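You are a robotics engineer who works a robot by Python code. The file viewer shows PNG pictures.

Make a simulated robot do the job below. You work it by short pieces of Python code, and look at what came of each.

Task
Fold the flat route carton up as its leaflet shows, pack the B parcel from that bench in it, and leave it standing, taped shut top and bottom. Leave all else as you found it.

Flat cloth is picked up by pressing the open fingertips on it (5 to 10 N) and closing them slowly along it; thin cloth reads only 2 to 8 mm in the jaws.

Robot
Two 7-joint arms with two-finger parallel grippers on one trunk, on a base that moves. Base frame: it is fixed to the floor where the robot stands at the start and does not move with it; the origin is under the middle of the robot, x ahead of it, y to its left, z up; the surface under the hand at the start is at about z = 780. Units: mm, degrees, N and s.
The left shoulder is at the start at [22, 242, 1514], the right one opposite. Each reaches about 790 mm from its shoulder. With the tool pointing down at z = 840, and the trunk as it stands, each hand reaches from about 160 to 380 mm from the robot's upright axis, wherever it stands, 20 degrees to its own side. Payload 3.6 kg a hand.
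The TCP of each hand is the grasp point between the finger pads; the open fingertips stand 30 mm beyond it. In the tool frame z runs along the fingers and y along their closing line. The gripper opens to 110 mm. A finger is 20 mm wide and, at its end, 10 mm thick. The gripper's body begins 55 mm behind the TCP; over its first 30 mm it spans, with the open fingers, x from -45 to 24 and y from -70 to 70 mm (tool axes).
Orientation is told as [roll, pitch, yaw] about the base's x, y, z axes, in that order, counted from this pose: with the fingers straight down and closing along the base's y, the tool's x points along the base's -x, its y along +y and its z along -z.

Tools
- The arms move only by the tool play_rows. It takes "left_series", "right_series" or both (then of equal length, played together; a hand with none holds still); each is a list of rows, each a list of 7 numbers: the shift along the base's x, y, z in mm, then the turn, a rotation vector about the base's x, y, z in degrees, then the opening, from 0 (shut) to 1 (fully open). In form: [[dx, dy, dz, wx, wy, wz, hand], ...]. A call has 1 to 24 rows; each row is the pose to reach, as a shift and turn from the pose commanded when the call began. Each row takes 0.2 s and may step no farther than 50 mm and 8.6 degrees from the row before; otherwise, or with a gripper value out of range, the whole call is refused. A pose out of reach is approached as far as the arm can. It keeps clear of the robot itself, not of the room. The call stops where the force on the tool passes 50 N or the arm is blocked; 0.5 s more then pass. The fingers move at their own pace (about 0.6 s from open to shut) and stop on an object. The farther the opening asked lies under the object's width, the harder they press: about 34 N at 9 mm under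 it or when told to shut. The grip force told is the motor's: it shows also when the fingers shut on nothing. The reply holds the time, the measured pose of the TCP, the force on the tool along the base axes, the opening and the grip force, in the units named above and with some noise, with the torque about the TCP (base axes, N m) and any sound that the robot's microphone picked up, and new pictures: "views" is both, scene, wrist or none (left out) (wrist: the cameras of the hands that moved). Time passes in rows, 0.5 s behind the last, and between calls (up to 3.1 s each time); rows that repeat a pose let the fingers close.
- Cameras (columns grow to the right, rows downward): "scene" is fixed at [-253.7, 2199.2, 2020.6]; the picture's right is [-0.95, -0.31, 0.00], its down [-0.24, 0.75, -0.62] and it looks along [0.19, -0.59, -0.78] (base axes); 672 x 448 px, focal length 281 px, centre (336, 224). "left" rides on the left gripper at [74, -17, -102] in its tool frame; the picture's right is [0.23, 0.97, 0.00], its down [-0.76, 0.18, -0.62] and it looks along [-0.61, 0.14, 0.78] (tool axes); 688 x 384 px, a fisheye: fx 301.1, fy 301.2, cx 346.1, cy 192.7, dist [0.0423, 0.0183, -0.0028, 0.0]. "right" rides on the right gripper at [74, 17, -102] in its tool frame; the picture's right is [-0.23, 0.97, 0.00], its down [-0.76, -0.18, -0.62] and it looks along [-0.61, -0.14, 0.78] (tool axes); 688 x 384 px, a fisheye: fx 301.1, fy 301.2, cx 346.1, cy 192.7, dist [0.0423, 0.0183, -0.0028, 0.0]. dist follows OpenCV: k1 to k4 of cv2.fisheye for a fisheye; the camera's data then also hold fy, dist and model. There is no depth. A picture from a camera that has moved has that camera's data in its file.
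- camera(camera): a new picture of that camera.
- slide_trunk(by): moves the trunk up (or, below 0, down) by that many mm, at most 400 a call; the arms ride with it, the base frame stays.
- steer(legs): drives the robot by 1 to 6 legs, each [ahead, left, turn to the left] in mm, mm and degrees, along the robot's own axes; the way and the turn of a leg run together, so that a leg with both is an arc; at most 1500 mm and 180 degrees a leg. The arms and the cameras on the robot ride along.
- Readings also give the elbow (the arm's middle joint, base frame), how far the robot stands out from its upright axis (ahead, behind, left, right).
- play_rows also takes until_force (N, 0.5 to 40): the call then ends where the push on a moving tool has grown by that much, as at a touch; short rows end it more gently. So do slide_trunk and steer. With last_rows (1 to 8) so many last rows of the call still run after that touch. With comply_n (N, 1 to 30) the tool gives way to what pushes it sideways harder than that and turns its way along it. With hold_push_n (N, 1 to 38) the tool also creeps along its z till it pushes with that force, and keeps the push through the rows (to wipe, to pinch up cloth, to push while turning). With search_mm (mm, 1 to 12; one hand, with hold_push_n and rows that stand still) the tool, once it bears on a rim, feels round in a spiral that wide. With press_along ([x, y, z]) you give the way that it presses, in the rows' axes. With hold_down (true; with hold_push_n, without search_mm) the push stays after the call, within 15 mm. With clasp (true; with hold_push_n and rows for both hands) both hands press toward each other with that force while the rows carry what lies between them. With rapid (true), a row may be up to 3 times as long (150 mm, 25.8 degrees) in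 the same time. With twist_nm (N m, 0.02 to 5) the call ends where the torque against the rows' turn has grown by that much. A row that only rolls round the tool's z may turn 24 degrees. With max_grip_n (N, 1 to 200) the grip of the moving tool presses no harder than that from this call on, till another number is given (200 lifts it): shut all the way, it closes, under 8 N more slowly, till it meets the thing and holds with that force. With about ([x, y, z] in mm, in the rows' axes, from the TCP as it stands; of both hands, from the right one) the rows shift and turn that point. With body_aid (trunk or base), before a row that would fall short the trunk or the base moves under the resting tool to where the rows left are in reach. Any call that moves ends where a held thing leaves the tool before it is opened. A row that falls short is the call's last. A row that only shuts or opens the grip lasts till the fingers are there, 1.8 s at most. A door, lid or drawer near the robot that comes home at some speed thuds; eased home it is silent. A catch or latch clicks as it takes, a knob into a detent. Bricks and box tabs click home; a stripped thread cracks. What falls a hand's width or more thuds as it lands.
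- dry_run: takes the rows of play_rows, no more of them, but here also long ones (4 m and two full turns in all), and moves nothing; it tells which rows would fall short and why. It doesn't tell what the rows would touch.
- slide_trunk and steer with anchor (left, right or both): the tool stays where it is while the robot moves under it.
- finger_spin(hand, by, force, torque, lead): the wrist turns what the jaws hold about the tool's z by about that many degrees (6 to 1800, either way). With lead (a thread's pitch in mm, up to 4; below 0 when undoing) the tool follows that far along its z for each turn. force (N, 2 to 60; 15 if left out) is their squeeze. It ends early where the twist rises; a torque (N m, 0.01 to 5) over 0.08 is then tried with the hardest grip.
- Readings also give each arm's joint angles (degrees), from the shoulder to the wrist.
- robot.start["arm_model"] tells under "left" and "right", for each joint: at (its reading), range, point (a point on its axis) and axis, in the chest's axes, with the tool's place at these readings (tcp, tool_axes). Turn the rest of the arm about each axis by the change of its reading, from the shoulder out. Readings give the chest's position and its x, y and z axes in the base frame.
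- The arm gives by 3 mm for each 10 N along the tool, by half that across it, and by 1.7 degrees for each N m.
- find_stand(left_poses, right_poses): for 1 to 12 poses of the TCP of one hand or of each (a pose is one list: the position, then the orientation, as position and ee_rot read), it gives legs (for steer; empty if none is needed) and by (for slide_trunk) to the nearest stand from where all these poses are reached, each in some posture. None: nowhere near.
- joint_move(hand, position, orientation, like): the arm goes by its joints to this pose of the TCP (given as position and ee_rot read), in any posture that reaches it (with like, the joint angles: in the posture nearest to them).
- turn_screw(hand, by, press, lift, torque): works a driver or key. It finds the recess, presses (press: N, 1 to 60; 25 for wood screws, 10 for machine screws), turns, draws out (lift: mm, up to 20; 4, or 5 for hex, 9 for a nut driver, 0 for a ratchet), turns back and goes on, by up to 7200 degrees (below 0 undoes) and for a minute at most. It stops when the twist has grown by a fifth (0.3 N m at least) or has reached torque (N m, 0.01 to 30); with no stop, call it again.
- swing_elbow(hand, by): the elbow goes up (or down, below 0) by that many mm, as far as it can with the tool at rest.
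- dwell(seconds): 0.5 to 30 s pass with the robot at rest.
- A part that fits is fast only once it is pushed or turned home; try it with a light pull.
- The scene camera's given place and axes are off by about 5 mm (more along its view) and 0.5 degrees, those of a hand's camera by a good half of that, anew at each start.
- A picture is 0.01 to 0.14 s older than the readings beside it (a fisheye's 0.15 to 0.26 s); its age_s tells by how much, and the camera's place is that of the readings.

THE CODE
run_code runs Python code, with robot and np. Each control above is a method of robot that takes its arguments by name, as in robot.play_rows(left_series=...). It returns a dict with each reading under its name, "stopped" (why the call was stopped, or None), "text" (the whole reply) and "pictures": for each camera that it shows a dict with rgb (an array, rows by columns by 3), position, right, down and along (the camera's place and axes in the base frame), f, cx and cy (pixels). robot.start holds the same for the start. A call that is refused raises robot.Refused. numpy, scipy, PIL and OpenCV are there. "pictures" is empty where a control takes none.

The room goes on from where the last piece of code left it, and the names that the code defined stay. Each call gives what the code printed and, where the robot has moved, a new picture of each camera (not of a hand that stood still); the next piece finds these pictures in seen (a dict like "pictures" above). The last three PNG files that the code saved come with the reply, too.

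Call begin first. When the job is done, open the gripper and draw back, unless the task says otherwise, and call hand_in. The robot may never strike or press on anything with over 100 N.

Request:
begin()

```text
The code runs in /workdir/runs/start0.
t: 0.0
left_position: [349.1, 17.5, 1100.8]
left_ee_rot: [0.0, 0.0, 0.0]
left_force: [-0.5, -0.2, -0.5]
left_ft_torque: [0.03, 0.0, 0.0]
left_grip_width: 110.1
left_grip_force: 0.0
left_joint angles: [16.5, -5.2, -38.0, 93.5, 61.0, -141.0, 94.7]
left_elbow: [132.2, 194.9, 1222.1]
right_position: [381.4, -423.5, 1102.1]
right_ee_rot: [0.0, 0.0, 0.0]
right_force: [0.1, -0.8, -0.7]
right_ft_torque: [0.01, 0.02, 0.0]
right_grip_width: 110.1
right_grip_force: 0.1
right_joint angles: [19.6, 1.1, 33.5, 91.9, 116.6, 139.1, 91.2]
right_elbow: [146.4, -263.6, 1224.6]
trunk travel left (down, up): [-627.0, 136.0]
robot x, y, heading: [-0.4, 0.1, -0.0]
stands out: [430.0, 272.0, 301.0, 494.0]
chest position: [2.4, 0.0, 1513.7]
chest axes: [[1.0, 0.0, -0.0048], [0.0, 1.0, 0.0001], [0.0048, -0.0001, 1.0]]
at 0 s; pictures: scene, right, left
```

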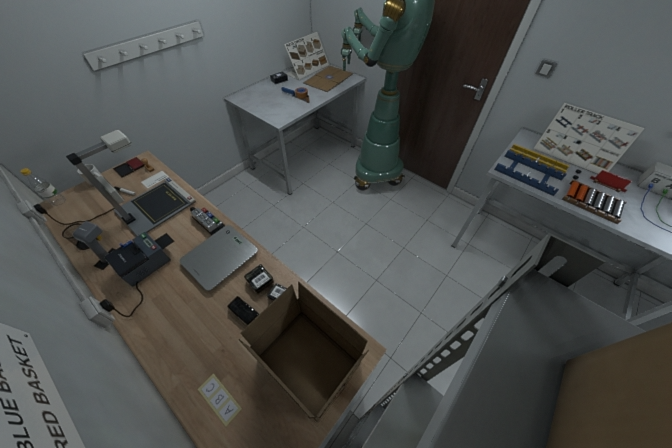

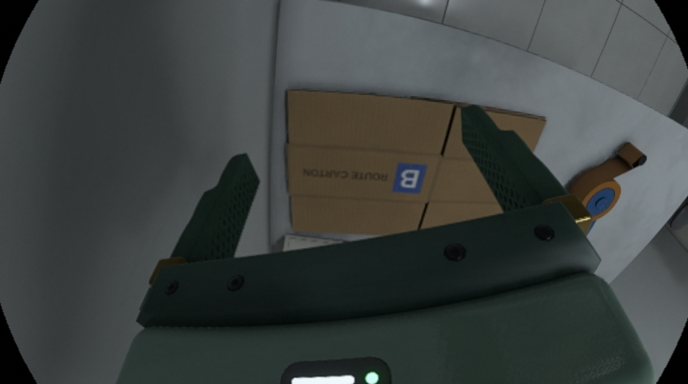

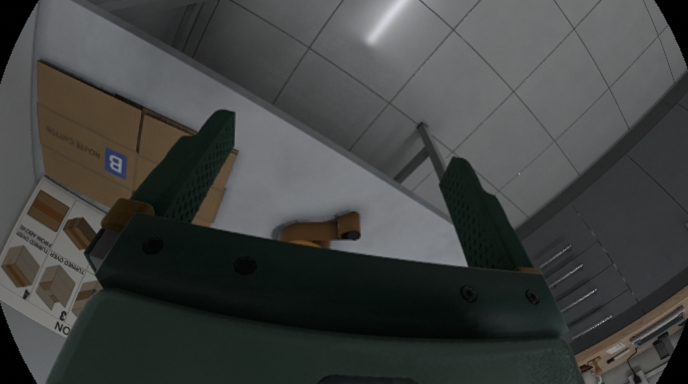

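```python
import pprint, cv2, os
from PIL import Image
s=robot.start
for k,v in s.items():
    if k not in('pictures','text'):
        print(k, v)
for k,p in s['pictures'].items():
    print(k,{a:b for a,b in p.items() if a!='rgb'}, p['rgb'].shape)
im=Image.fromarray(s['pictures']['scene']['rgb'])
im.crop((210,0,420,160)).resize((1260,960),Image.LANCZOS).save('a.png')
print(os.listdir('.'))
```

```text
stopped None
t 0.0
left_position [349.1, 17.5, 1100.8]
left_ee_rot [0.0, 0.0, 0.0]
left_force [-0.5, -0.2, -0.5]
left_ft_torque [0.03, 0.0, 0.0]
left_grip_width 110.1
left_grip_force 0.0
left_joint angles [16.5, -5.2, -38.0, 93.5, 61.0, -141.0, 94.7]
left_elbow [132.2, 194.9, 1222.1]
right_position [381.4, -423.5, 1102.1]
right_ee_rot [0.0, 0.0, 0.0]
right_force [0.1, -0.8, -0.7]
right_ft_torque [0.01, 0.02, 0.0]
right_grip_width 110.1
right_grip_force 0.1
right_joint angles [19.6, 1.1, 33.5, 91.9, 116.6, 139.1, 91.2]
right_elbow [146.4, -263.6, 1224.6]
trunk travel left (down, up) [-627.0, 136.0]
robot x, y, heading [-0.4, 0.1, -0.0]
stands out [430.0, 272.0, 301.0, 494.0]
chest position [2.4, 0.0, 1513.7]
chest axes [[1.0, 0.0, -0.0048], [0.0, 1.0, 0.0001], [0.0048, -0.0001, 1.0]]
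arm_model {'left': {'at': [16.51, -5.22, -37.99, 93.53, 61.01, -141.03, 94.73], 'range': [[-66.0, 170.0], [-23.0, 147.0], [-147.0, 147.0], [2.0, 144.0], [-164.0, 164.0], [-164.0, 164.0], [-172.0, 172.0]], 'point': [[19.5, 173.9, 0.2], [19.5, 241.9, 0.2], [46.0, 233.4, -89.1], [129.5, 195.6, -289.5], [205.5, 136.0, -285.8], [346.6, 17.3, -220.0], [346.9, 17.3, -275.0]], 'axis': [[0.0, -1.0, 0.0001], [0.9587, 0.0, 0.2844], [-0.2833, 0.0912, 0.9547], [-0.6105, -0.7849, -0.1062], [-0.7208, 0.6061, -0.3363], [-0.8654, 0.0713, 0.496], [-0.0048, 0.0, 1.0]], 'slides': [False, False, False, False, False, False, False], 'tcp': [347.6, 17.3, -410.0], 'tool_axes': [[-1.0, -0.0002, -0.0048], [-0.0002, 1.0, 0.0], [0.0048, 0.0, -1.0]]}, 'right': {'at': [19.57, 1.1, 33.52, 91.92, 116.57, 139.14, 91.2], 'range': [[-66.0, 170.0], [-23.0, 147.0], [-147.0, 147.0], [2.0, 144.0], [-164.0, 164.0], [-164.0, 164.0], [-172.0, 172.0]], 'point': [[19.5, -173.5, 0.3], [19.5, -241.5, 0.3], [50.9, -243.3, -87.9], [146.9, -263.6, -285.2], [228.4, -315.5, -282.7], [379.3, -423.5, -219.9], [379.6, -423.4, -274.9]], 'axis': [[0.0, -1.0, 0.0001], [-0.9421, 0.0, -0.3353], [0.3352, -0.0194, -0.9419], [-0.5256, -0.8336, -0.1699], [0.7703, -0.5511, 0.321], [0.8686, 0.0179, -0.4952], [0.0057, 0.0006, -1.0]], 'slides': [False, False, False, False, False, False, False], 'tcp': [380.4, -423.3, -409.9], 'tool_axes': [[-1.0, 0.0005, -0.0057], [0.0005, 1.0, 0.0006], [0.0057, 0.0006, -1.0]]}}
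scene {'position': array([-253.7, 2199.2, 2020.6]), 'right': array([-0.9515, -0.3076,  0.    ]), 'down': array([-0.2411,  0.7459, -0.6209]), 'along': array([ 0.191 , -0.5908, -0.7839]), 'f': 280.9, 'cx': 336.0, 'cy': 224.0, 'age_s': 0.034} (448, 672, 3)
right {'position': array([ 307.3, -406. , 1204.1]), 'right': array([2.289e-01, 9.734e-01, 5.000e-04]), 'down': array([ 0.7616, -0.1794,  0.6228]), 'along': array([ 0.6064, -0.1422, -0.7823]), 'f': 301.1, 'cx': 346.1, 'cy': 192.7, 'fy': 301.2, 'dist': array([ 0.0423,  0.0183, -0.0028,  0.    ]), 'model': 'fisheye', 'age_s': 0.177} (384, 688, 3)
left {'position': array([ 2.7550e+02, -5.0000e-01,  1.2045e+03]), 'right': array([-0.2272,  0.9738,  0.0022]), 'down': array([0.7614, 0.1762, 0.6238]), 'along': array([ 0.6071,  0.1434, -0.7816]), 'f': 301.1, 'cx': 346.1, 'cy': 192.7, 'fy': 301.2, 'dist': array([ 0.0423,  0.0183, -0.0028,  0.    ]), 'model': 'fisheye', 'age_s': 0.205} (384, 688, 3)
['now.json', '.link', '.new', 'a.png', '.mark', '.shown', 'printed.txt', 'pics']
at 0 s; pictures: a.png
```

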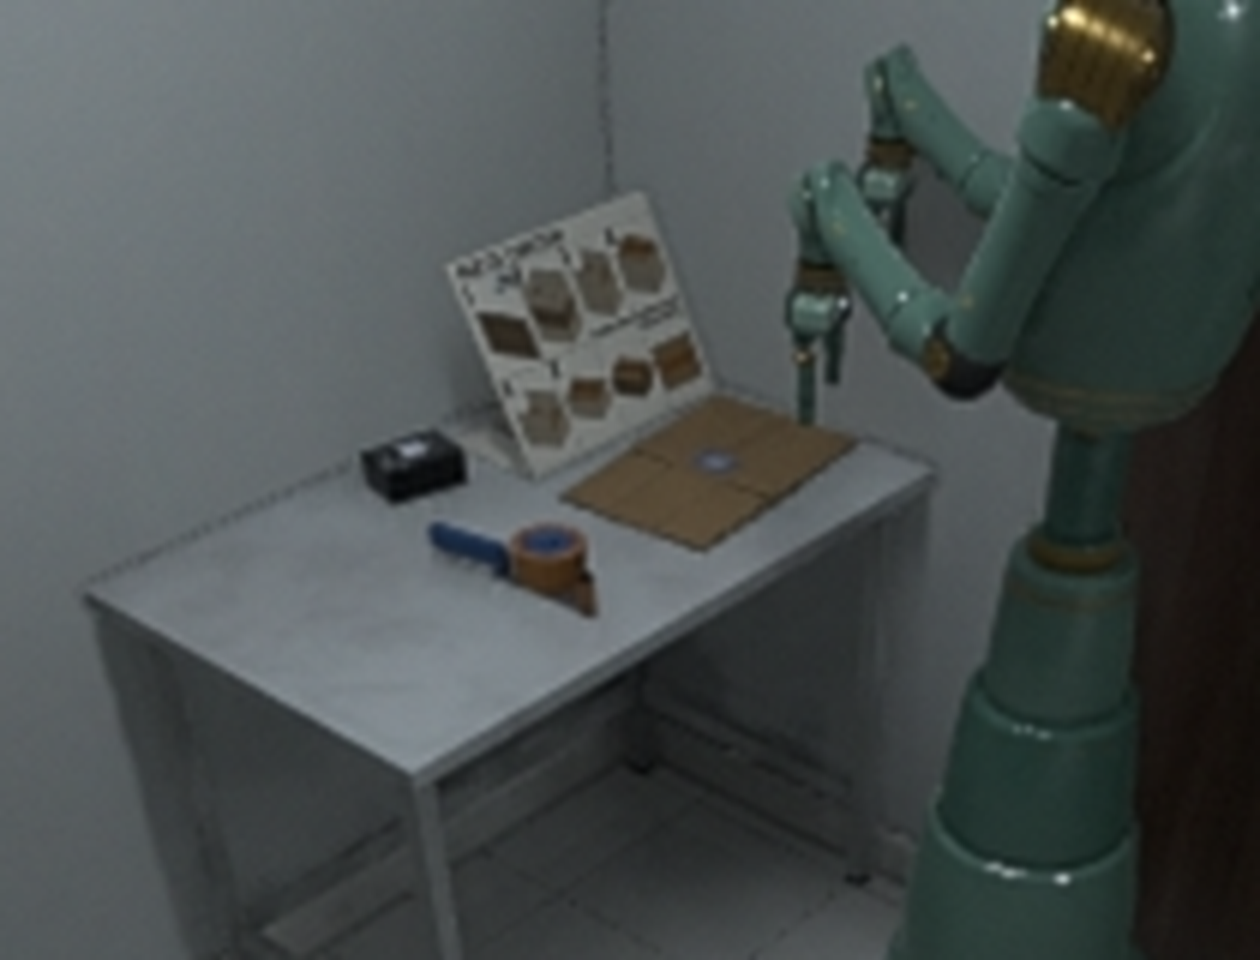

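```python
from scipy.spatial.transform import Rotation as Rot, Slerp
from PIL import ImageDraw
np.set_printoptions(precision=1,suppress=True,linewidth=160)
R0=np.diag([-1.,1,-1])
def e2R(e): return Rot.from_euler('xyz',e,degrees=True).as_matrix()@R0
def R2e(R): return Rot.from_matrix(R@R0.T).as_euler('xyz',degrees=True)
def Rv(v): return Rot.from_rotvec(np.array(v,float),degrees=True).as_matrix()
def nrm(v): v=np.array(v,float); return v/np.linalg.norm(v)
def Rzy(z,y):
    z=nrm(z); y=np.array(y,float); y=nrm(y-z*(y@z)); return np.c_[np.cross(y,z),y,z]
def Rzx(z,x):
    z=nrm(z); x=np.array(x,float); x=nrm(x-z*(x@z)); return np.c_[x,np.cross(z,x),z]
def camR(p): return np.c_[p['right'],p['down'],p['along']]
def proj(p,P):
    P=np.asarray(P,float); q=(P-np.array(p['position']))@camR(p)
    if p.get('model')=='fisheye':
        r=np.hypot(q[...,0],q[...,1])+1e-12; th=np.arctan2(r,q[...,2]); k=p['dist']
        td=th*(1+k[0]*th**2+k[1]*th**4+k[2]*th**6+k[3]*th**8)
        return np.stack([p['cx']+p['f']*td*q[...,0]/r,p['cy']+p['fy']*td*q[...,1]/r],-1)
    return np.stack([p['cx']+p['f']*q[...,0]/q[...,2],p['cy']+p['f']*q[...,1]/q[...,2]],-1)
def ray(p,u,v):
    if p.get('model')=='fisheye':
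        x=(u-p['cx'])/p['f']; y=(v-p['cy'])/p['fy']; td=np.hypot(x,y)+1e-12; th=td; k=p['dist']
        for i in range(20): th=td/(1+k[0]*th**2+k[1]*th**4+k[2]*th**6+k[3]*th**8)
        q=np.array([np.sin(th)*x/td,np.sin(th)*y/td,np.cos(th)])
    else: q=nrm([(u-p['cx'])/p['f'],(v-p['cy'])/p['f'],1])
    return camR(p)@q
def hit(p,u,v,z=780):
    d=ray(p,u,v); o=np.array(p['position']); return o+d*(z-o[2])/d[2]
def hitp(p,u,v,P0,n):
    d=ray(p,u,v); o=np.array(p['position']); n=np.array(n,float); return o+d*((np.array(P0)-o)@n)/(d@n)
def tri(obs):
    A=np.zeros((3,3));b=np.zeros(3)
    for p,u,v in obs:
        d=ray(p,u,v);M=np.eye(3)-np.outer(d,d);A+=M;b+=M@np.array(p['position'])
    P=np.linalg.solve(A,b)
    return P,np.array([np.linalg.norm(proj(p,P)-[u,v]) for p,u,v in obs])
def plane_img(p,O,ex,ey,W,H,s=1.0):
    # pixel (i,j) -> O+ex*i/s+ey*j/s
    I,J=np.meshgrid(np.arange(int(W*s)),np.arange(int(H*s)))
    P=np.array(O,float)+I[...,None]/s*np.array(ex,float)+J[...,None]/s*np.array(ey,float)
    uv=proj(p,P).astype(np.float32)
    return cv2.remap(p['rgb'],uv[...,0],uv[...,1],cv2.INTER_CUBIC)
def gam(a,g=0.75): return (255*(np.asarray(a)/255.)**g).astype(np.uint8)
def top(p,x0,x1,y0,y1,z=780,s=1.5,name='a.png',grid=50,g=0.75):
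    a=gam(plane_img(p,[x1,y1,z],[0,-1,0],[-1,0,0],y1-y0,x1-x0,s),g)
    im=Image.fromarray(a);d=ImageDraw.Draw(im)
    if grid:
        for x in np.arange(np.ceil(x0/grid)*grid,x1+1,grid):
            d.text((0,(x1-x)*s),str(int(x)),fill=(255,255,0))
            for y in np.arange(np.ceil(y0/grid)*grid,y1+1,grid):
                u,v=(y1-y)*s,(x1-x)*s
                d.line([u-3,v,u+3,v],fill=(0,255,255));d.line([u,v-3,u,v+3],fill=(0,255,255))
        for y in np.arange(np.ceil(y0/grid)*grid,y1+1,grid): d.text(((y1-y)*s,0),str(int(y)),fill=(255,255,0))
    if name: im.save(name)
    return im
def zoom(p,u0,v0,u1,v1,s=3,name='a.png',g=0.75,tick=20,pts=None):
    a=gam(p['rgb'],g)
    I,J=np.meshgrid(np.arange(int((u1-u0)*s)),np.arange(int((v1-v0)*s)))
    a=cv2.remap(a,(u0+I/s).astype(np.float32),(v0+J/s).astype(np.float32),cv2.INTER_CUBIC)
    im=Image.fromarray(a);d=ImageDraw.Draw(im)
    if tick:
        for u in range(int(np.ceil(u0/tick)*tick),int(u1),tick):
            d.line([(u-u0)*s,0,(u-u0)*s,6],fill=(255,255,0)); d.text(((u-u0)*s+2,5),str(u),fill=(255,255,0))
        for v in range(int(np.ceil(v0/tick)*tick),int(v1),tick):
            d.line([0,(v-v0)*s,6,(v-v0)*s],fill=(255,255,0)); d.text((8,(v-v0)*s-5),str(v),fill=(255,255,0))
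    if pts is not None:
        for P in pts:
            u,v=(proj(p,P)-[u0,v0])*s
            d.ellipse([u-2,v-2,u+2,v+2],outline=(255,0,0))
    if name: im.save(name)
    return im
def vcam(p,target,f=700,W=1000,H=750,up=(0,0,1)):
    z=nrm(np.array(target,float)-p['position']); up=np.array(up,float); x=nrm(np.cross(z,up)); y=np.cross(z,x)
    I,J=np.meshgrid(np.arange(W),np.arange(H))
    P=np.array(p['position'])+100*(z+((I-W/2)/f)[...,None]*x+((J-H/2)/f)[...,None]*y)
    uv=proj(p,P).astype(np.float32)
    return dict(rgb=cv2.remap(p['rgb'],uv[...,0],uv[...,1],cv2.INTER_CUBIC),position=p['position'],right=x,down=y,along=z,f=f,cx=W/2,cy=H/2)
P0=robot.start['pictures']
top(P0['right'],200,1000,-800,300,name='a.png',s=1)
top(P0['left'],200,1000,-800,600,name='b.png',s=1)
top(P0['scene'],-500,1200,-900,900,name='c.png',s=.6,grid=100)
```

```text
at 0 s; pictures: a.png, b.png, c.png
```

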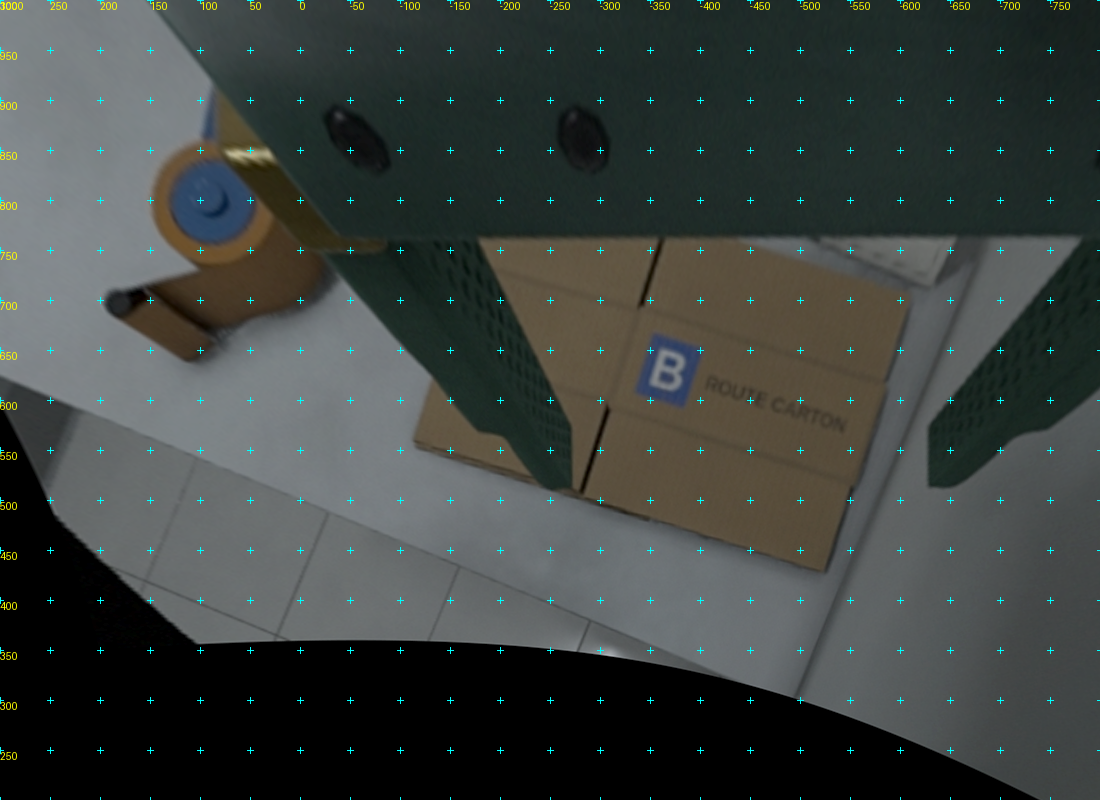

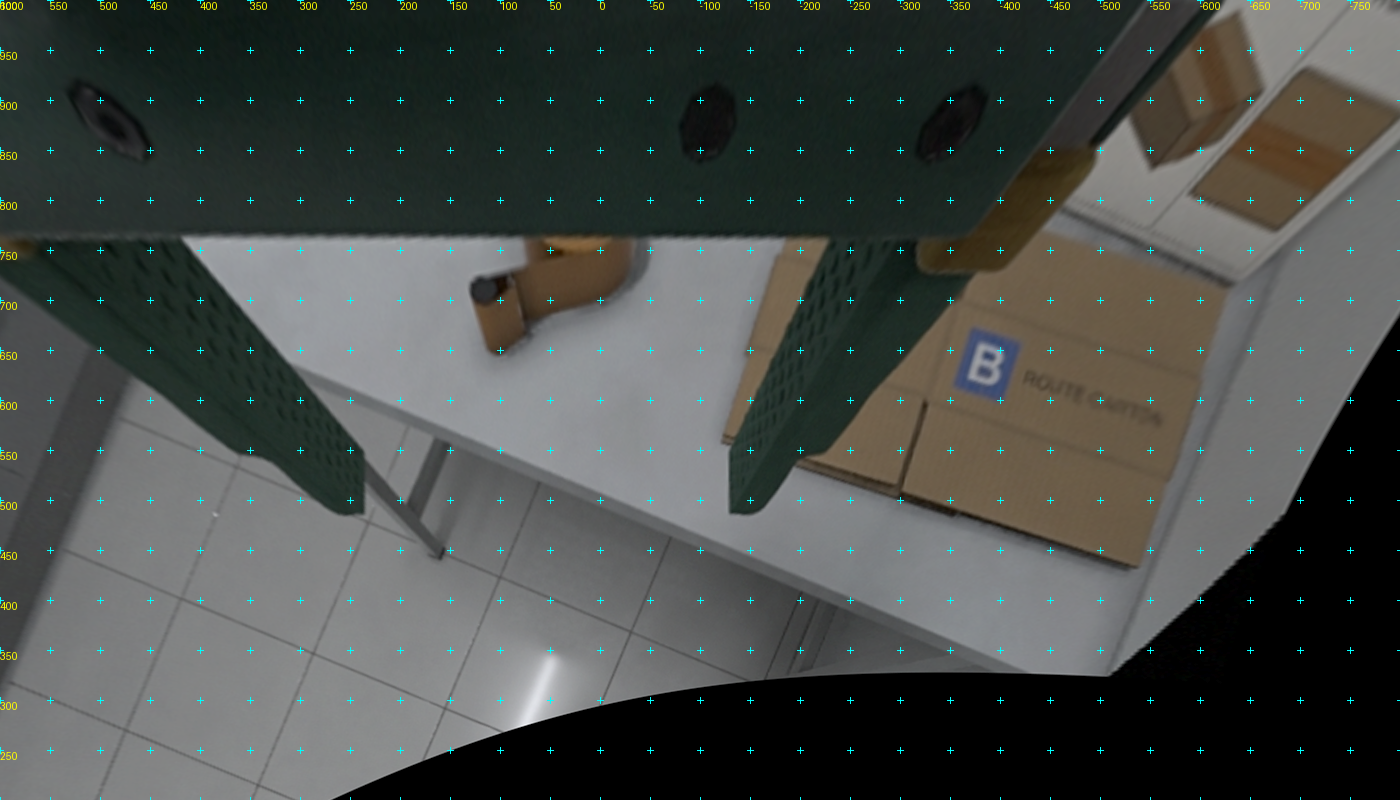

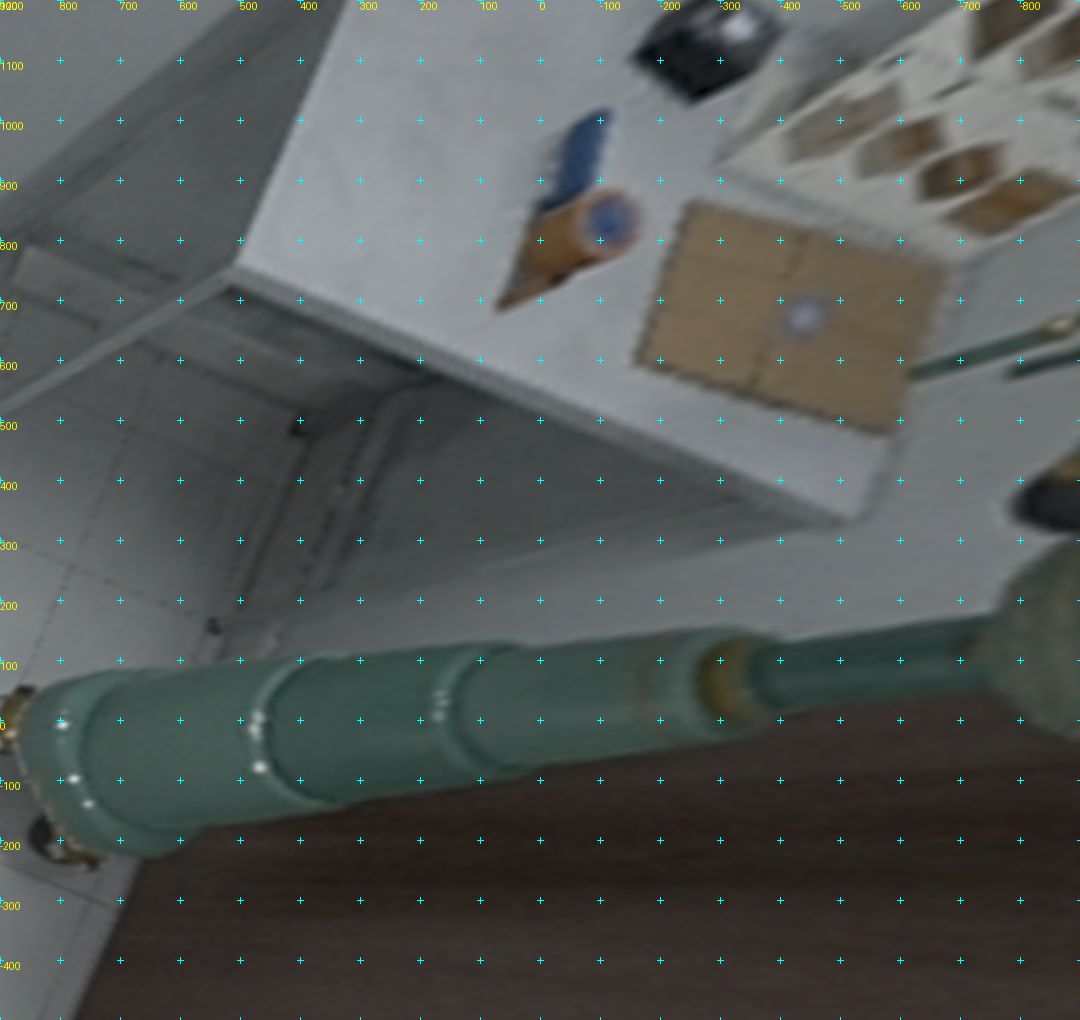

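```python
TH=-22.3
Q=Rv([0,0,TH])   # table->base
def T(P): return np.asarray(P,float)@Q
def B(P): return Q@np.asarray(P,float)
def tp(p):
    q=dict(p)
    for k in('position','right','down','along'): q[k]=T(p[k])
    return q
S=dict(robot.start)
LOG=[]
def upd(r,show=True):
    global S
    for k,v in r.items():
        if k!='pictures': S[k]=v
    S['stopped']=r.get('stopped'); LOG.append(r.get('text',''))
    if show: st(r)
    return r
def pos(h): return T(S[h+'_position'])
def rot(h): return Q.T@e2R(S[h+'_ee_rot'])
def frc(h): return T(S[h+'_force'])
def trq(h): return T(S[h+'_ft_torque'])
KNOWN=set(robot.start.keys())
def st(r=None,hs=('left','right')):
    for h in hs:
        R=rot(h)
        print(h[0].upper(),pos(h),'z',np.round(R[:,2],2).tolist(),'y',np.round(R[:,1],2).tolist(),'F',frc(h),'M',np.round(trq(h),2).tolist(),'w',S[h+'_grip_width'],'g',S[h+'_grip_force'])
    if r is not None:
        if r.get('stopped'): print('STOPPED:',r['stopped'])
        ex={k:v for k,v in r.items() if k not in KNOWN}
        if ex: print('EXTRA',ex)
def base():
    x,y,h=S['robot x, y, heading']; print('base',T([x,y,0])[:2],'head',round(h-TH,1),'chest',T(S['chest position']),'travel',S['trunk travel left (down, up)'])
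    for h in('left','right'): print(h,'q',S[h+'_joint angles'],'elbow',T(S[h+'_elbow']))
GR={'left':1.0,'right':1.0}
def cam(c): return tp(robot.camera(camera=c)['pictures'][c])
def mkrows(h,way,n=None):
    # way: list of (pos,R,grip) absolute in table frame, one a row
    p0=pos(h);Rr=rot(h);rows=[]
    for p,R,g in way:
        rows.append(list(B(np.array(p)-p0))+list(B(Rot.from_matrix(R@Rr.T).as_rotvec(degrees=True)))+[float(g)])
    return [[float(x) for x in r] for r in rows]
def nsteps(p0,Ra,p1,Rb,mm,deg):
    return max(1,int(np.ceil(max(np.linalg.norm(p1-p0)/mm,np.degrees(Rot.from_matrix(Rb@Ra.T).magnitude())/deg)-1e-6)))
def interp(p0,Ra,p1,Rb,g,n):
    w=Rot.from_matrix(Rb@Ra.T).as_rotvec(degrees=True)
    return [(p0+(p1-p0)*(i+1)/n,Rv(w*(i+1)/n)@Ra,g) for i in range(n)]
def play(ways,show=True,**kw):
    # ways: dict hand->list of absolute rows; cut into calls of 24; offsets kept from the first call's pose
    n=len(next(iter(ways.values())));i=0
    org={h:(pos(h),rot(h)) for h in ways}
    while i<n:
        a={}
        for h,w in ways.items():
            p0,Rr=org[h]
            a[h+'_series']=[[float(x) for x in list(B(np.array(p)-p0))+list(B(Rot.from_matrix(R@Rr.T).as_rotvec(degrees=True)))+[g]] for p,R,g in w[i:i+24]]
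            last=w[i:i+24][-1]; org[h]=(np.array(last[0]),last[1]); GR[h]=last[2]
        r=robot.play_rows(**a,**kw); upd(r,False); i+=24
        if r['stopped']: break
    if show:
        st(r,tuple(ways))
        for h,w in ways.items():
            e=np.linalg.norm(pos(h)-w[-1][0]); ea=np.degrees(Rot.from_matrix(rot(h)@w[-1][1].T).magnitude())
            if e>3 or ea>2: print('  off',h,round(e,1),'mm',round(ea,1),'deg')
    return r
def go(h,p=None,R=None,g=None,d=None,mm=40,deg=8,**kw):
    p0,Ra=pos(h),rot(h)
    p1=p0.copy() if p is None else np.array(p,float)
    if d is not None: p1=p1+np.array(d,float)
    Rb=Ra if R is None else R
    g=GR[h] if g is None else g
    return play({h:interp(p0,Ra,p1,Rb,g,nsteps(p0,Ra,p1,Rb,mm,deg))},**kw)
def go2(pl,Rl,pr,Rr,gl=None,gr=None,mm=40,deg=8,**kw):
    A={}
    for h,p,R,g in(('left',pl,Rl,gl),('right',pr,Rr,gr)):
        A[h]=(pos(h),rot(h),pos(h) if p is None else np.array(p,float),rot(h) if R is None else R,GR[h] if g is None else g)
    n=max(nsteps(*a[:4],mm,deg) for a in A.values())
    return play({h:interp(*a,n) for h,a in A.items()},**kw)
def path(h,pts,mm=40,deg=8,start=None):
    p0,Ra=(pos(h),rot(h)) if start is None else start; g=GR[h];w=[]
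    for t in pts:
        p1=np.array(t[0],float);Rb=Ra if len(t)<2 or t[1] is None else t[1]; g=g if len(t)<3 else t[2]
        w+=interp(p0,Ra,p1,Rb,g,nsteps(p0,Ra,p1,Rb,mm,deg));p0,Ra=p1,Rb
    return w
def grip(h,g,n=1,**kw): return play({h:[(pos(h),rot(h),g)]*n},**kw)
def dry(h,pts):
    w=[(np.array(t[0],float),t[1],GR[h]) for t in pts]
    r=robot.dry_run(**{h+'_series':mkrows(h,w)}); print(r['text']); return r
def pose6(p,R): return [float(x) for x in list(B(p))+list(R2e(Q@R))]
def jm(h,p,R,like=None):
    a=pose6(p,R); kw={} if like is None else {'like':[float(x) for x in like]}
    r=robot.joint_move(hand=h,position=a[:3],orientation=a[3:],**kw); upd(r,False); st(r,(h,)); print(S[h+'_joint angles']); return r
def drive(u,v,head=0,**kw):
    x,y,h=S['robot x, y, heading']; d=Rv([0,0,-h])@(B([u,v,0])-[x,y,0]); t=head+TH-h
    # arc compensation
    a=np.radians(t)
    if abs(a)>1e-3:
        M=np.array([[np.sin(a)/a,-(1-np.cos(a))/a],[(1-np.cos(a))/a,np.sin(a)/a]]); dd=np.linalg.solve(M,d[:2])
    else: dd=d[:2]
    r=robot.steer(legs=[[float(dd[0]),float(dd[1]),float(t)]],**kw); upd(r); base(); return r
def trunk(by,**kw):
    r=robot.slide_trunk(by=by,**kw); upd(r); base(); return r
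def Re(roll=0,pitch=0,yaw=0): return e2R([roll,pitch,yaw])
st(); base()
r=go('right',T([360,-230,1150]))
print(r['text'])
r=go('left',T([350,120,1150]))
PT={k:tp(v) for k,v in P0.items()}
top(PT['scene'],-200,1200,-500,900,name='c.png',s=.7,grid=100)
top(PT['right'],400,1100,-450,500,name='a.png',s=1.2)
```

```text
L [ 316.4  148.7 1100.8] z [0.0, 0.0, -1.0] y [-0.38, 0.93, 0.0] F [-0.4 -0.4 -0.5] M [0.03, 0.01, 0.0] w 110.1 g 0.0
R [ 513.6 -247.1 1102.1] z [0.0, 0.0, -1.0] y [-0.38, 0.93, 0.0] F [ 0.4 -0.7 -0.7] M [0.0, 0.02, 0.0] w 110.1 g 0.1
base [-0.4 -0.1] head 22.3 chest [   2.2    0.9 1513.7] travel [-627.0, 136.0]
left q [16.5, -5.2, -38.0, 93.5, 61.0, -141.0, 94.7] elbow [  48.4  230.5 1222.1]
right q [19.6, 1.1, 33.5, 91.9, 116.6, 139.1, 91.2] elbow [ 235.5 -188.3 1224.6]
R [ 512.5 -243.7 1100.4] z [0.0, 0.0, -1.0] y [-0.38, 0.93, 0.0] F [-0.7 -0.2  0. ] M [0.04, -0.01, 0.01] w 110.1 g 0.0
STOPPED: stopped in row 1 (right hand): the arm was blocked (forearm on something outside); the commanded pose is now the measured one
EXTRA {"right joints allow a turn about the tool's z of": [90.0, -300.0], 'the right forearm leant on something, up to 35 N': '', 'stops so far': 1, 'stopped in row 1 (right hand)': 'the arm was blocked (forearm on something outside); the commanded pose is now the measured one'}
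  off right 197.5 mm 0.1 deg
t: 1.3
left_position: [349.4, 17.5, 1100.8]
left_ee_rot: [0.0, 0.1, 0.0]
left_force: [-0.1, 0.3, -0.5]
left_ft_torque: [0.02, 0.0, 0.01]
left_grip_width: 110.1
left_grip_force: 0.1
left_joint angles: [16.5, -5.2, -38.0, 93.5, 61.0, -141.1, 94.7]
left_elbow: [132.2, 194.9, 1222.1]
right_position: [381.7, -419.9, 1100.4]
right_ee_rot: [0.0, 0.0, -0.1]
right_force: [-0.7, 0.1, 0.0]
right_ft_torque: [0.03, -0.02, 0.01]
right_grip_width: 110.1
right_grip_force: 0.0
right_joint angles: [11.7, 18.7, 13.8, 91.9, 143.8, 137.1, 115.2]
right_elbow: [105.4, -346.5, 1229.7]
right joints allow a turn about the tool's z of: [90.0, -300.0]
the right forearm leant on something, up to 35 N
trunk travel left (down, up): [-627.0, 137.0]
robot x, y, heading: [-0.4, -0.0, -0.0]
stands out: [440.0, 272.0, 301.0, 490.0]
chest position: [2.7, 0.1, 1513.7]
chest axes: [[1.0, -0.0003, -0.005], [0.0003, 1.0, -0.0001], [0.005, 0.0001, 1.0]]
stops so far: 1
stopped in row 1 (right hand): the arm was blocked (forearm on something outside); the commanded pose is now the measured one
L [ 274.   242.6 1149.7] z [0.0, -0.0, -1.0] y [-0.38, 0.92, -0.01] F [-0.6 -1.   0.5] M [-0.01, 0.03, -0.01] w 110.1 g 0.0
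EXTRA {"left joints allow a turn about the tool's z of": [280.0, -60.0], 'the right forearm leant on something, up to 12 N': '', 'stops so far': 1}
  off left 4.4 mm 0.4 deg
at 3 s; pictures: scene, right, left, c.png, a.png
```

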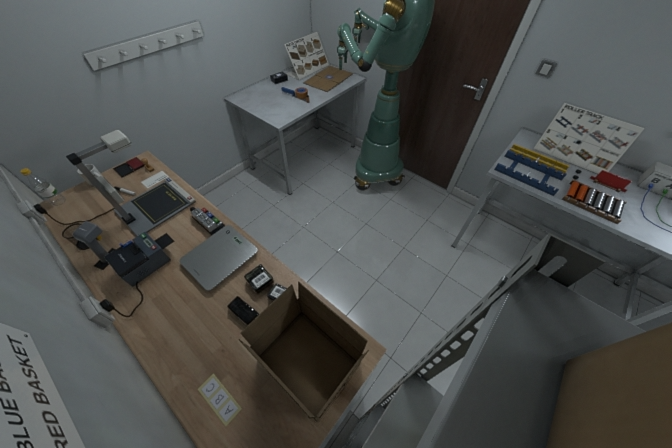

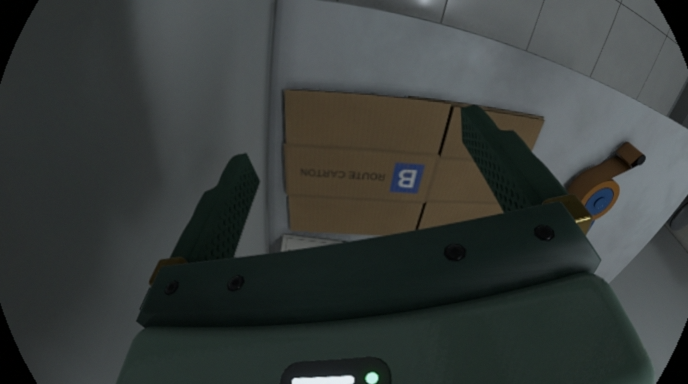

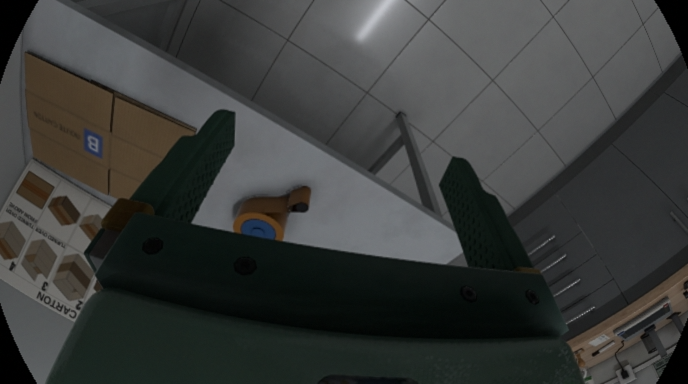

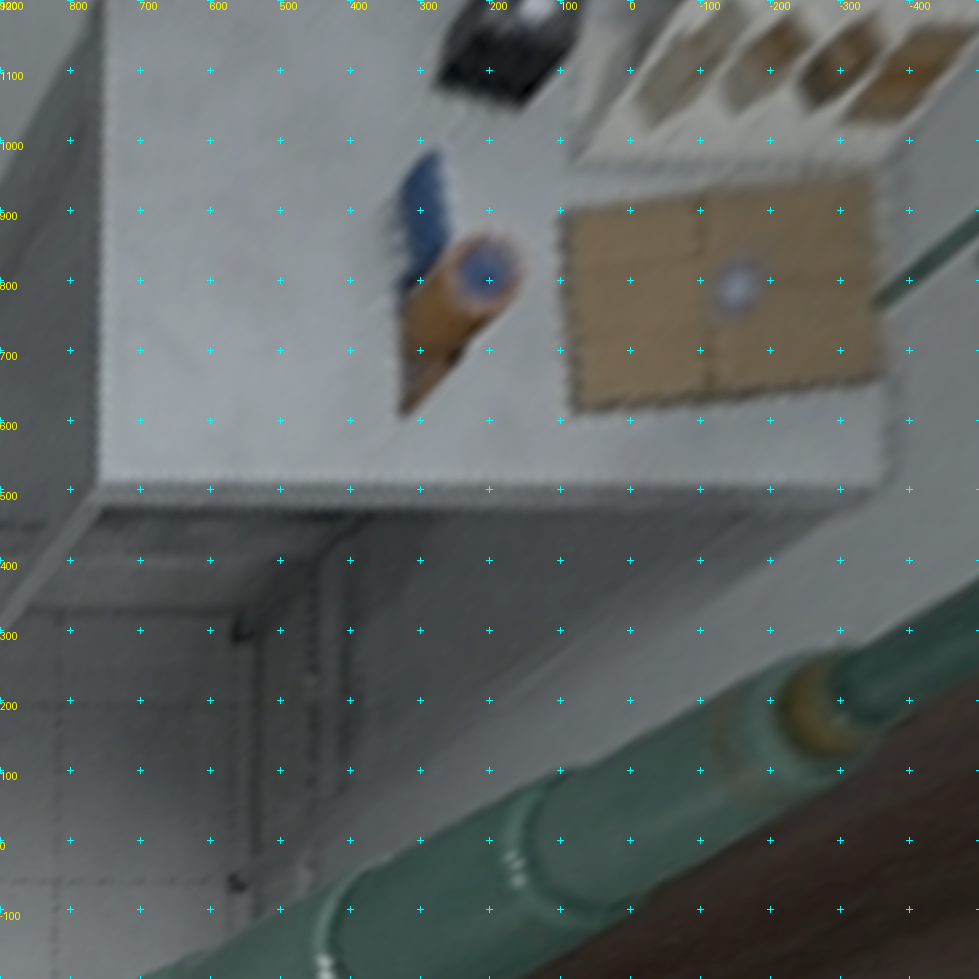

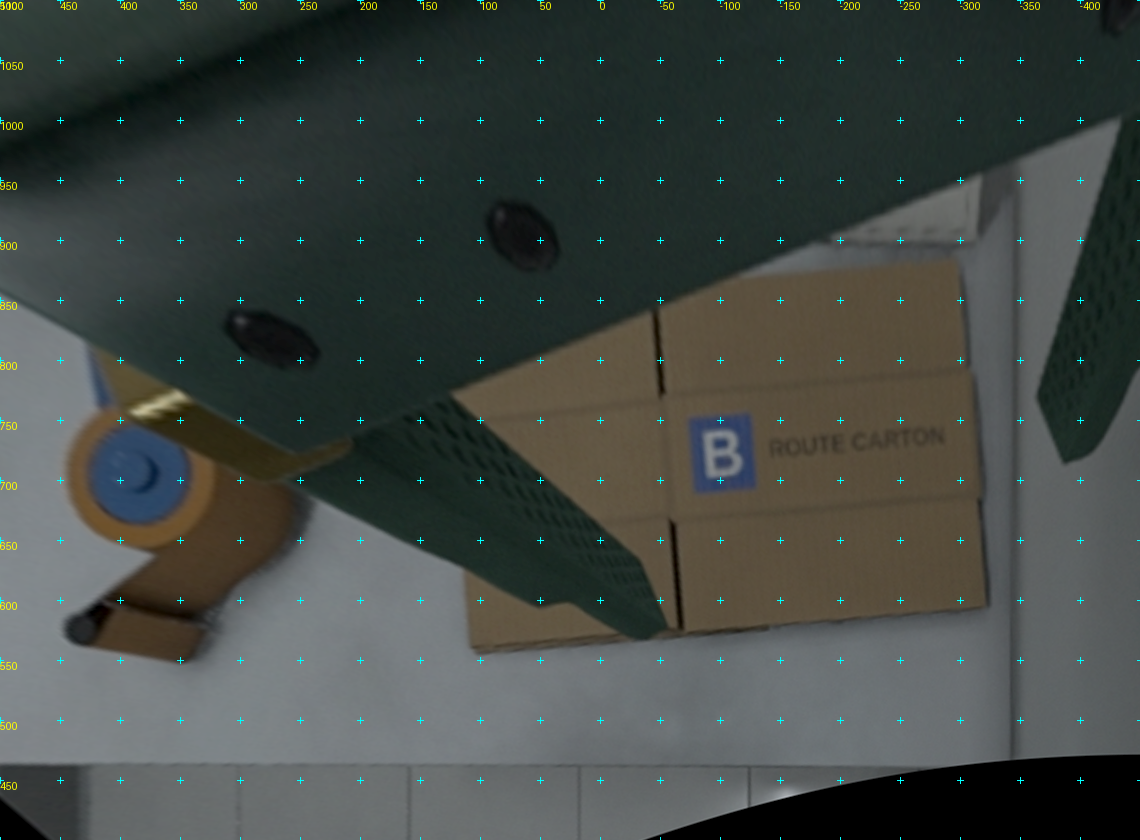

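```python
r=drive(0,330,22.3)
print(r['text'])
if not r['stopped']:
    r=drive(30,330,0)
```

```text
L [ 271.5  574.9 1150.1] z [0.0, -0.0, -1.0] y [-0.39, 0.92, -0.0] F [ 0.1 -0.2  0.1] M [0.01, 0.05, 0.02] w 110.1 g 0.1
R [ 514.1   94.  1100.2] z [-0.0, 0.0, -1.0] y [-0.39, 0.92, 0.0] F [-0.6 -0.1  0. ] M [0.01, 0.01, -0.01] w 110.1 g 0.0
EXTRA {'stops so far': 1}
base [ -4.4 329.4] head 22.8 chest [   0.1  331.4 1513.7] travel [-626.0, 137.0]
left q [20.0, 14.1, -36.9, 111.4, 96.1, -159.6, 115.4] elbow [  19.4  665.2 1230.5]
right q [11.8, 18.7, 13.8, 92.0, 143.8, 137.2, 115.1] elbow [ 231.7   51.8 1234.3]
t: 5.3
left_position: [469.4, 428.9, 1150.1]
left_ee_rot: [-0.1, 0.0, 0.5]
left_force: [0.0, -0.2, 0.1]
left_ft_torque: [0.03, 0.04, 0.02]
left_grip_width: 110.1
left_grip_force: 0.1
left_joint angles: [20.0, 14.1, -36.9, 111.4, 96.1, -159.6, 115.4]
left_elbow: [270.4, 608.1, 1230.5]
right_position: [511.3, -108.1, 1100.2]
right_ee_rot: [0.2, 0.0, 0.6]
right_force: [-0.6, 0.1, 0.0]
right_ft_torque: [0.01, 0.01, -0.01]
right_grip_width: 110.1
right_grip_force: 0.0
right_joint angles: [11.8, 18.7, 13.8, 92.0, 143.8, 137.2, 115.1]
right_elbow: [234.0, -40.0, 1234.3]
trunk travel left (down, up): [-626.0, 137.0]
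robot x, y, heading: [120.9, 306.4, 0.5]
stands out: [439.0, 322.0, 368.0, 491.0]
chest position: [125.9, 306.6, 1513.7]
chest axes: [[0.9999, 0.0096, -0.0045], [-0.0096, 1.0, 0.0008], [0.0045, -0.0007, 1.0]]
stops so far: 1
L [ 379.6  446.6 1149.4] z [-0.0, -0.0, -1.0] y [0.01, 1.0, -0.0] F [ 0.2  0.9 -0.6] M [-0.01, 0.01, -0.01] w 110.1 g 0.1
R [ 409.8  -92.5 1099.8] z [0.0, 0.0, -1.0] y [0.01, 1.0, 0.0] F [-0.1 -0.  -0.2] M [0.01, 0.01, -0.02] w 110.1 g 0.1
EXTRA {'stops so far': 1}
base [ 30.7 334.9] head -0.8 chest [  34.8  330.7 1514.4] travel [-626.0, 137.0]
left q [20.0, 14.2, -36.9, 111.4, 96.1, -159.6, 115.4] elbow [ 183.8  632.4 1232.8]
right q [11.8, 18.7, 13.8, 92.0, 143.8, 137.2, 115.1] elbow [ 133.7  -16.4 1232.2]
at 7 s; pictures: scene, right, left
```

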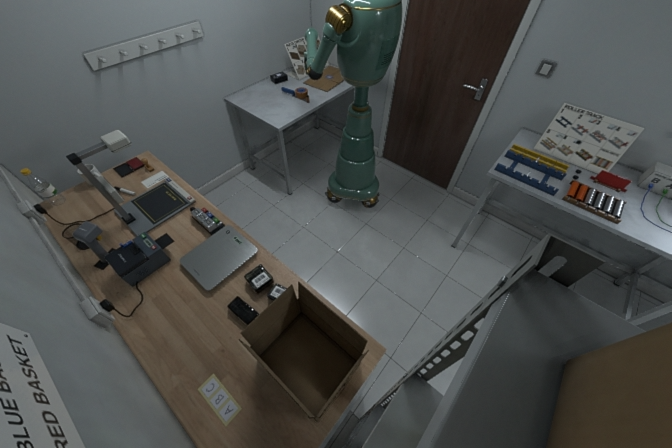

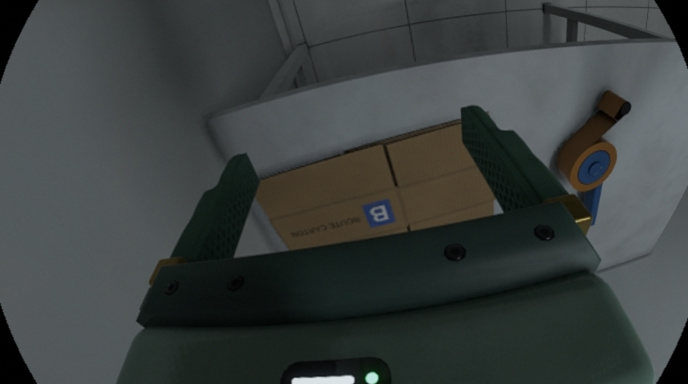

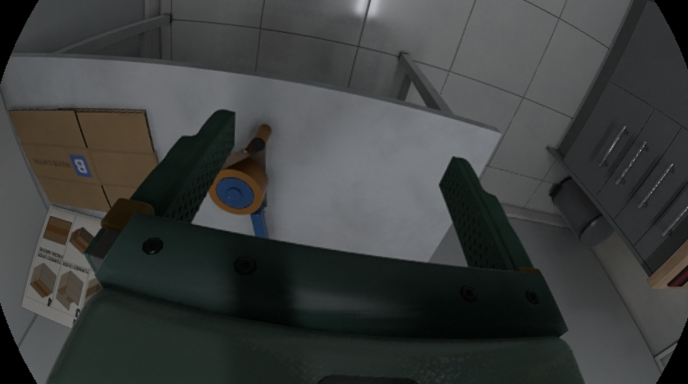

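```python
r=drive(180,330,0)
dry('right',[((700,-90,1100),Re(0,-40,0)),((760,-100,1080),Re(0,-40,0))])
r=go('right',(700,-80,1110),Re(0,-42,0))
base()
p=cam('right')
v=vcam(p,(985,-125,930),f=900,W=1300,H=1000); Image.fromarray(gam(v['rgb'])).save('a.png')
pL1=p
```

```text
L [ 527.8  446.3 1149.3] z [-0.0, -0.0, -1.0] y [0.0, 1.0, -0.0] F [ 0.8  0.4 -0.2] M [0.0, 0.0, 0.02] w 110.1 g 0.1
R [ 562.   -94.1 1100.7] z [-0.0, -0.0, -1.0] y [0.0, 1.0, -0.0] F [ 0.1  0.  -0.2] M [0.02, 0.04, 0.01] w 110.1 g 0.1
EXTRA {'stops so far': 1}
base [179.8 328.9] head 0.1 chest [ 184.3  327.1 1514.5] travel [-626.0, 137.0]
left q [20.0, 14.2, -36.9, 111.4, 96.1, -159.6, 115.4] elbow [ 329.6  628.9 1229.9]
right q [11.7, 18.7, 13.8, 92.0, 143.8, 137.2, 115.1] elbow [ 287.8  -22.5 1230.8]
every row is in reach
R [ 699.8  -80.3 1109.4] z [0.67, 0.0, -0.74] y [0.0, 1.0, 0.0] F [ 0.2  0.1 -0.5] M [-0.02, -0.03, 0.03] w 110.1 g 0.1
EXTRA {"right joints allow a turn about the tool's z of": [130.0, -280.0], 'stops so far': 1}
base [179.6 329. ] head 0.1 chest [ 182.4  327.3 1514.2] travel [-626.0, 137.0]
left q [20.0, 14.1, -36.9, 111.4, 96.0, -159.6, 115.4] elbow [ 329.   626.6 1234.3]
right q [25.5, -8.1, 44.2, 84.6, 164.0, 79.6, 110.6] elbow [ 353.9  108.1 1240.3]
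at 11 s; pictures: scene, right, left, a.png
```

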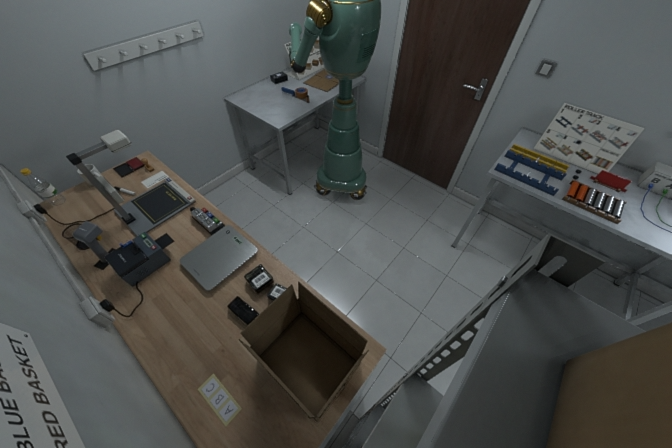

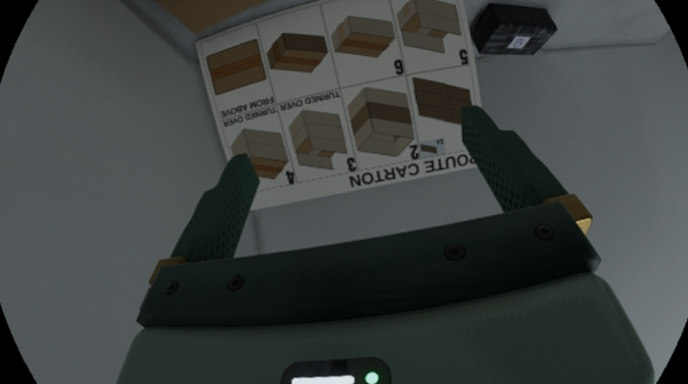

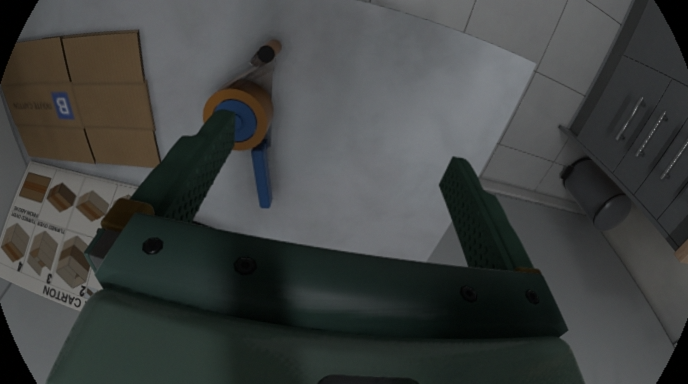

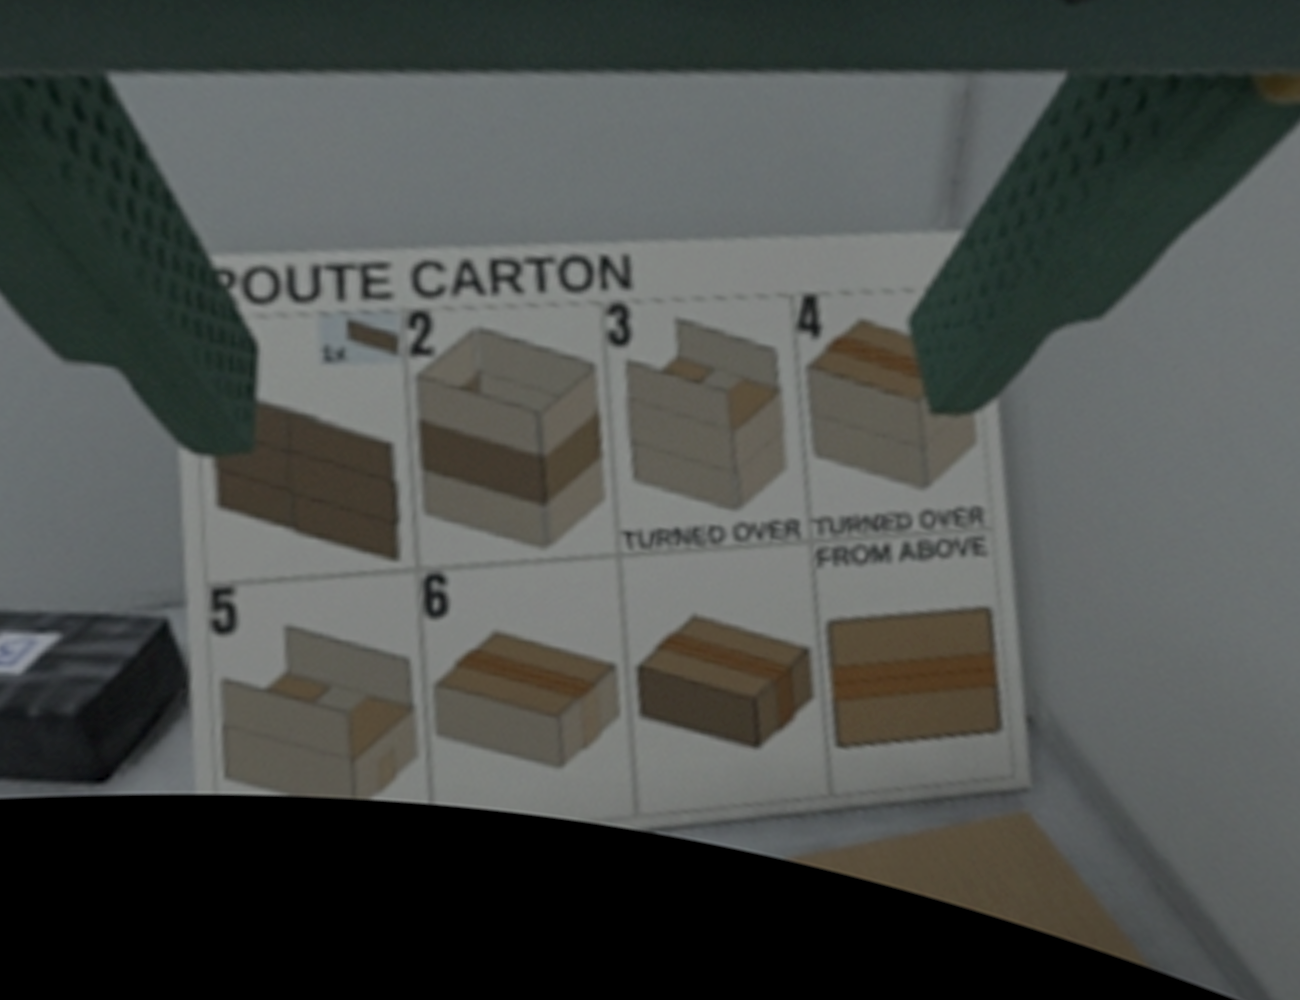

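```python
r=go('right',(760,-120,1000),Re(0,-40,0))
p=cam('right'); pL2=p
v=vcam(p,(965,-125,880),f=800,W=1400,H=900); Image.fromarray(gam(v['rgb'],.6)).save('a.png')
r=go('right',(760,-120,1060),Re(0,-35,0))
p=cam('right'); pL3=p
v=vcam(p,(985,-125,920),f=900,W=1400,H=900); Image.fromarray(gam(v['rgb'],.6)).save('b.png')
r=go('right',(830,130,1030),Re(0,-25,0))
p=cam('right'); pP1=p
top(p,800,1150,-50,400,z=820,s=2.5,name='c.png')
base()
```

```text
R [ 761.9 -114.7 1003.7] z [0.65, -0.0, -0.76] y [-0.01, 1.0, -0.01] F [1.  0.8 0.2] M [0.0, 0.0, -0.03] w 110.1 g 0.0
EXTRA {"right joints allow a turn about the tool's z of": [0.0, 0.0], 'stops so far': 1}
  off right 6.8 mm 0.7 deg
R [ 757.1 -122.5 1058.8] z [0.57, 0.01, -0.82] y [0.0, 1.0, 0.01] F [ 0.3  1.  -0.1] M [0.0, 0.02, -0.01] w 110.1 g 0.0
EXTRA {"right joints allow a turn about the tool's z of": [90.0, -290.0], 'stops so far': 1}
  off right 4.0 mm 0.8 deg
R [ 808.5   48.9 1040.1] z [0.47, -0.0, -0.88] y [0.0, 1.0, -0.0] F [-0.2  0.4  0.2] M [-0.01, -0.0, -0.01] w 110.1 g 0.1
EXTRA {'right hand out of reach, approached as far as the arm can': 'row 5 (row 5: the arm is stretched; short by 6.0 mm and 0.0 degrees)', "right joints allow a turn about the tool's z of": [20.0, -330.0], 'stops so far': 1}
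  off right 84.5 mm 3.0 deg
base [179.6 329. ] head 0.1 chest [ 182.6  327.6 1513.4] travel [-626.0, 137.0]
left q [19.7, 13.8, -36.5, 111.3, 96.0, -160.2, 115.4] elbow [ 328.   627.6 1232.7]
right q [59.8, 0.2, 91.3, 6.5, 89.9, 37.0, 157.7] elbow [ 470.5   55.7 1358.3]
at 17 s; pictures: scene, right, a.png, b.png, c.png
```

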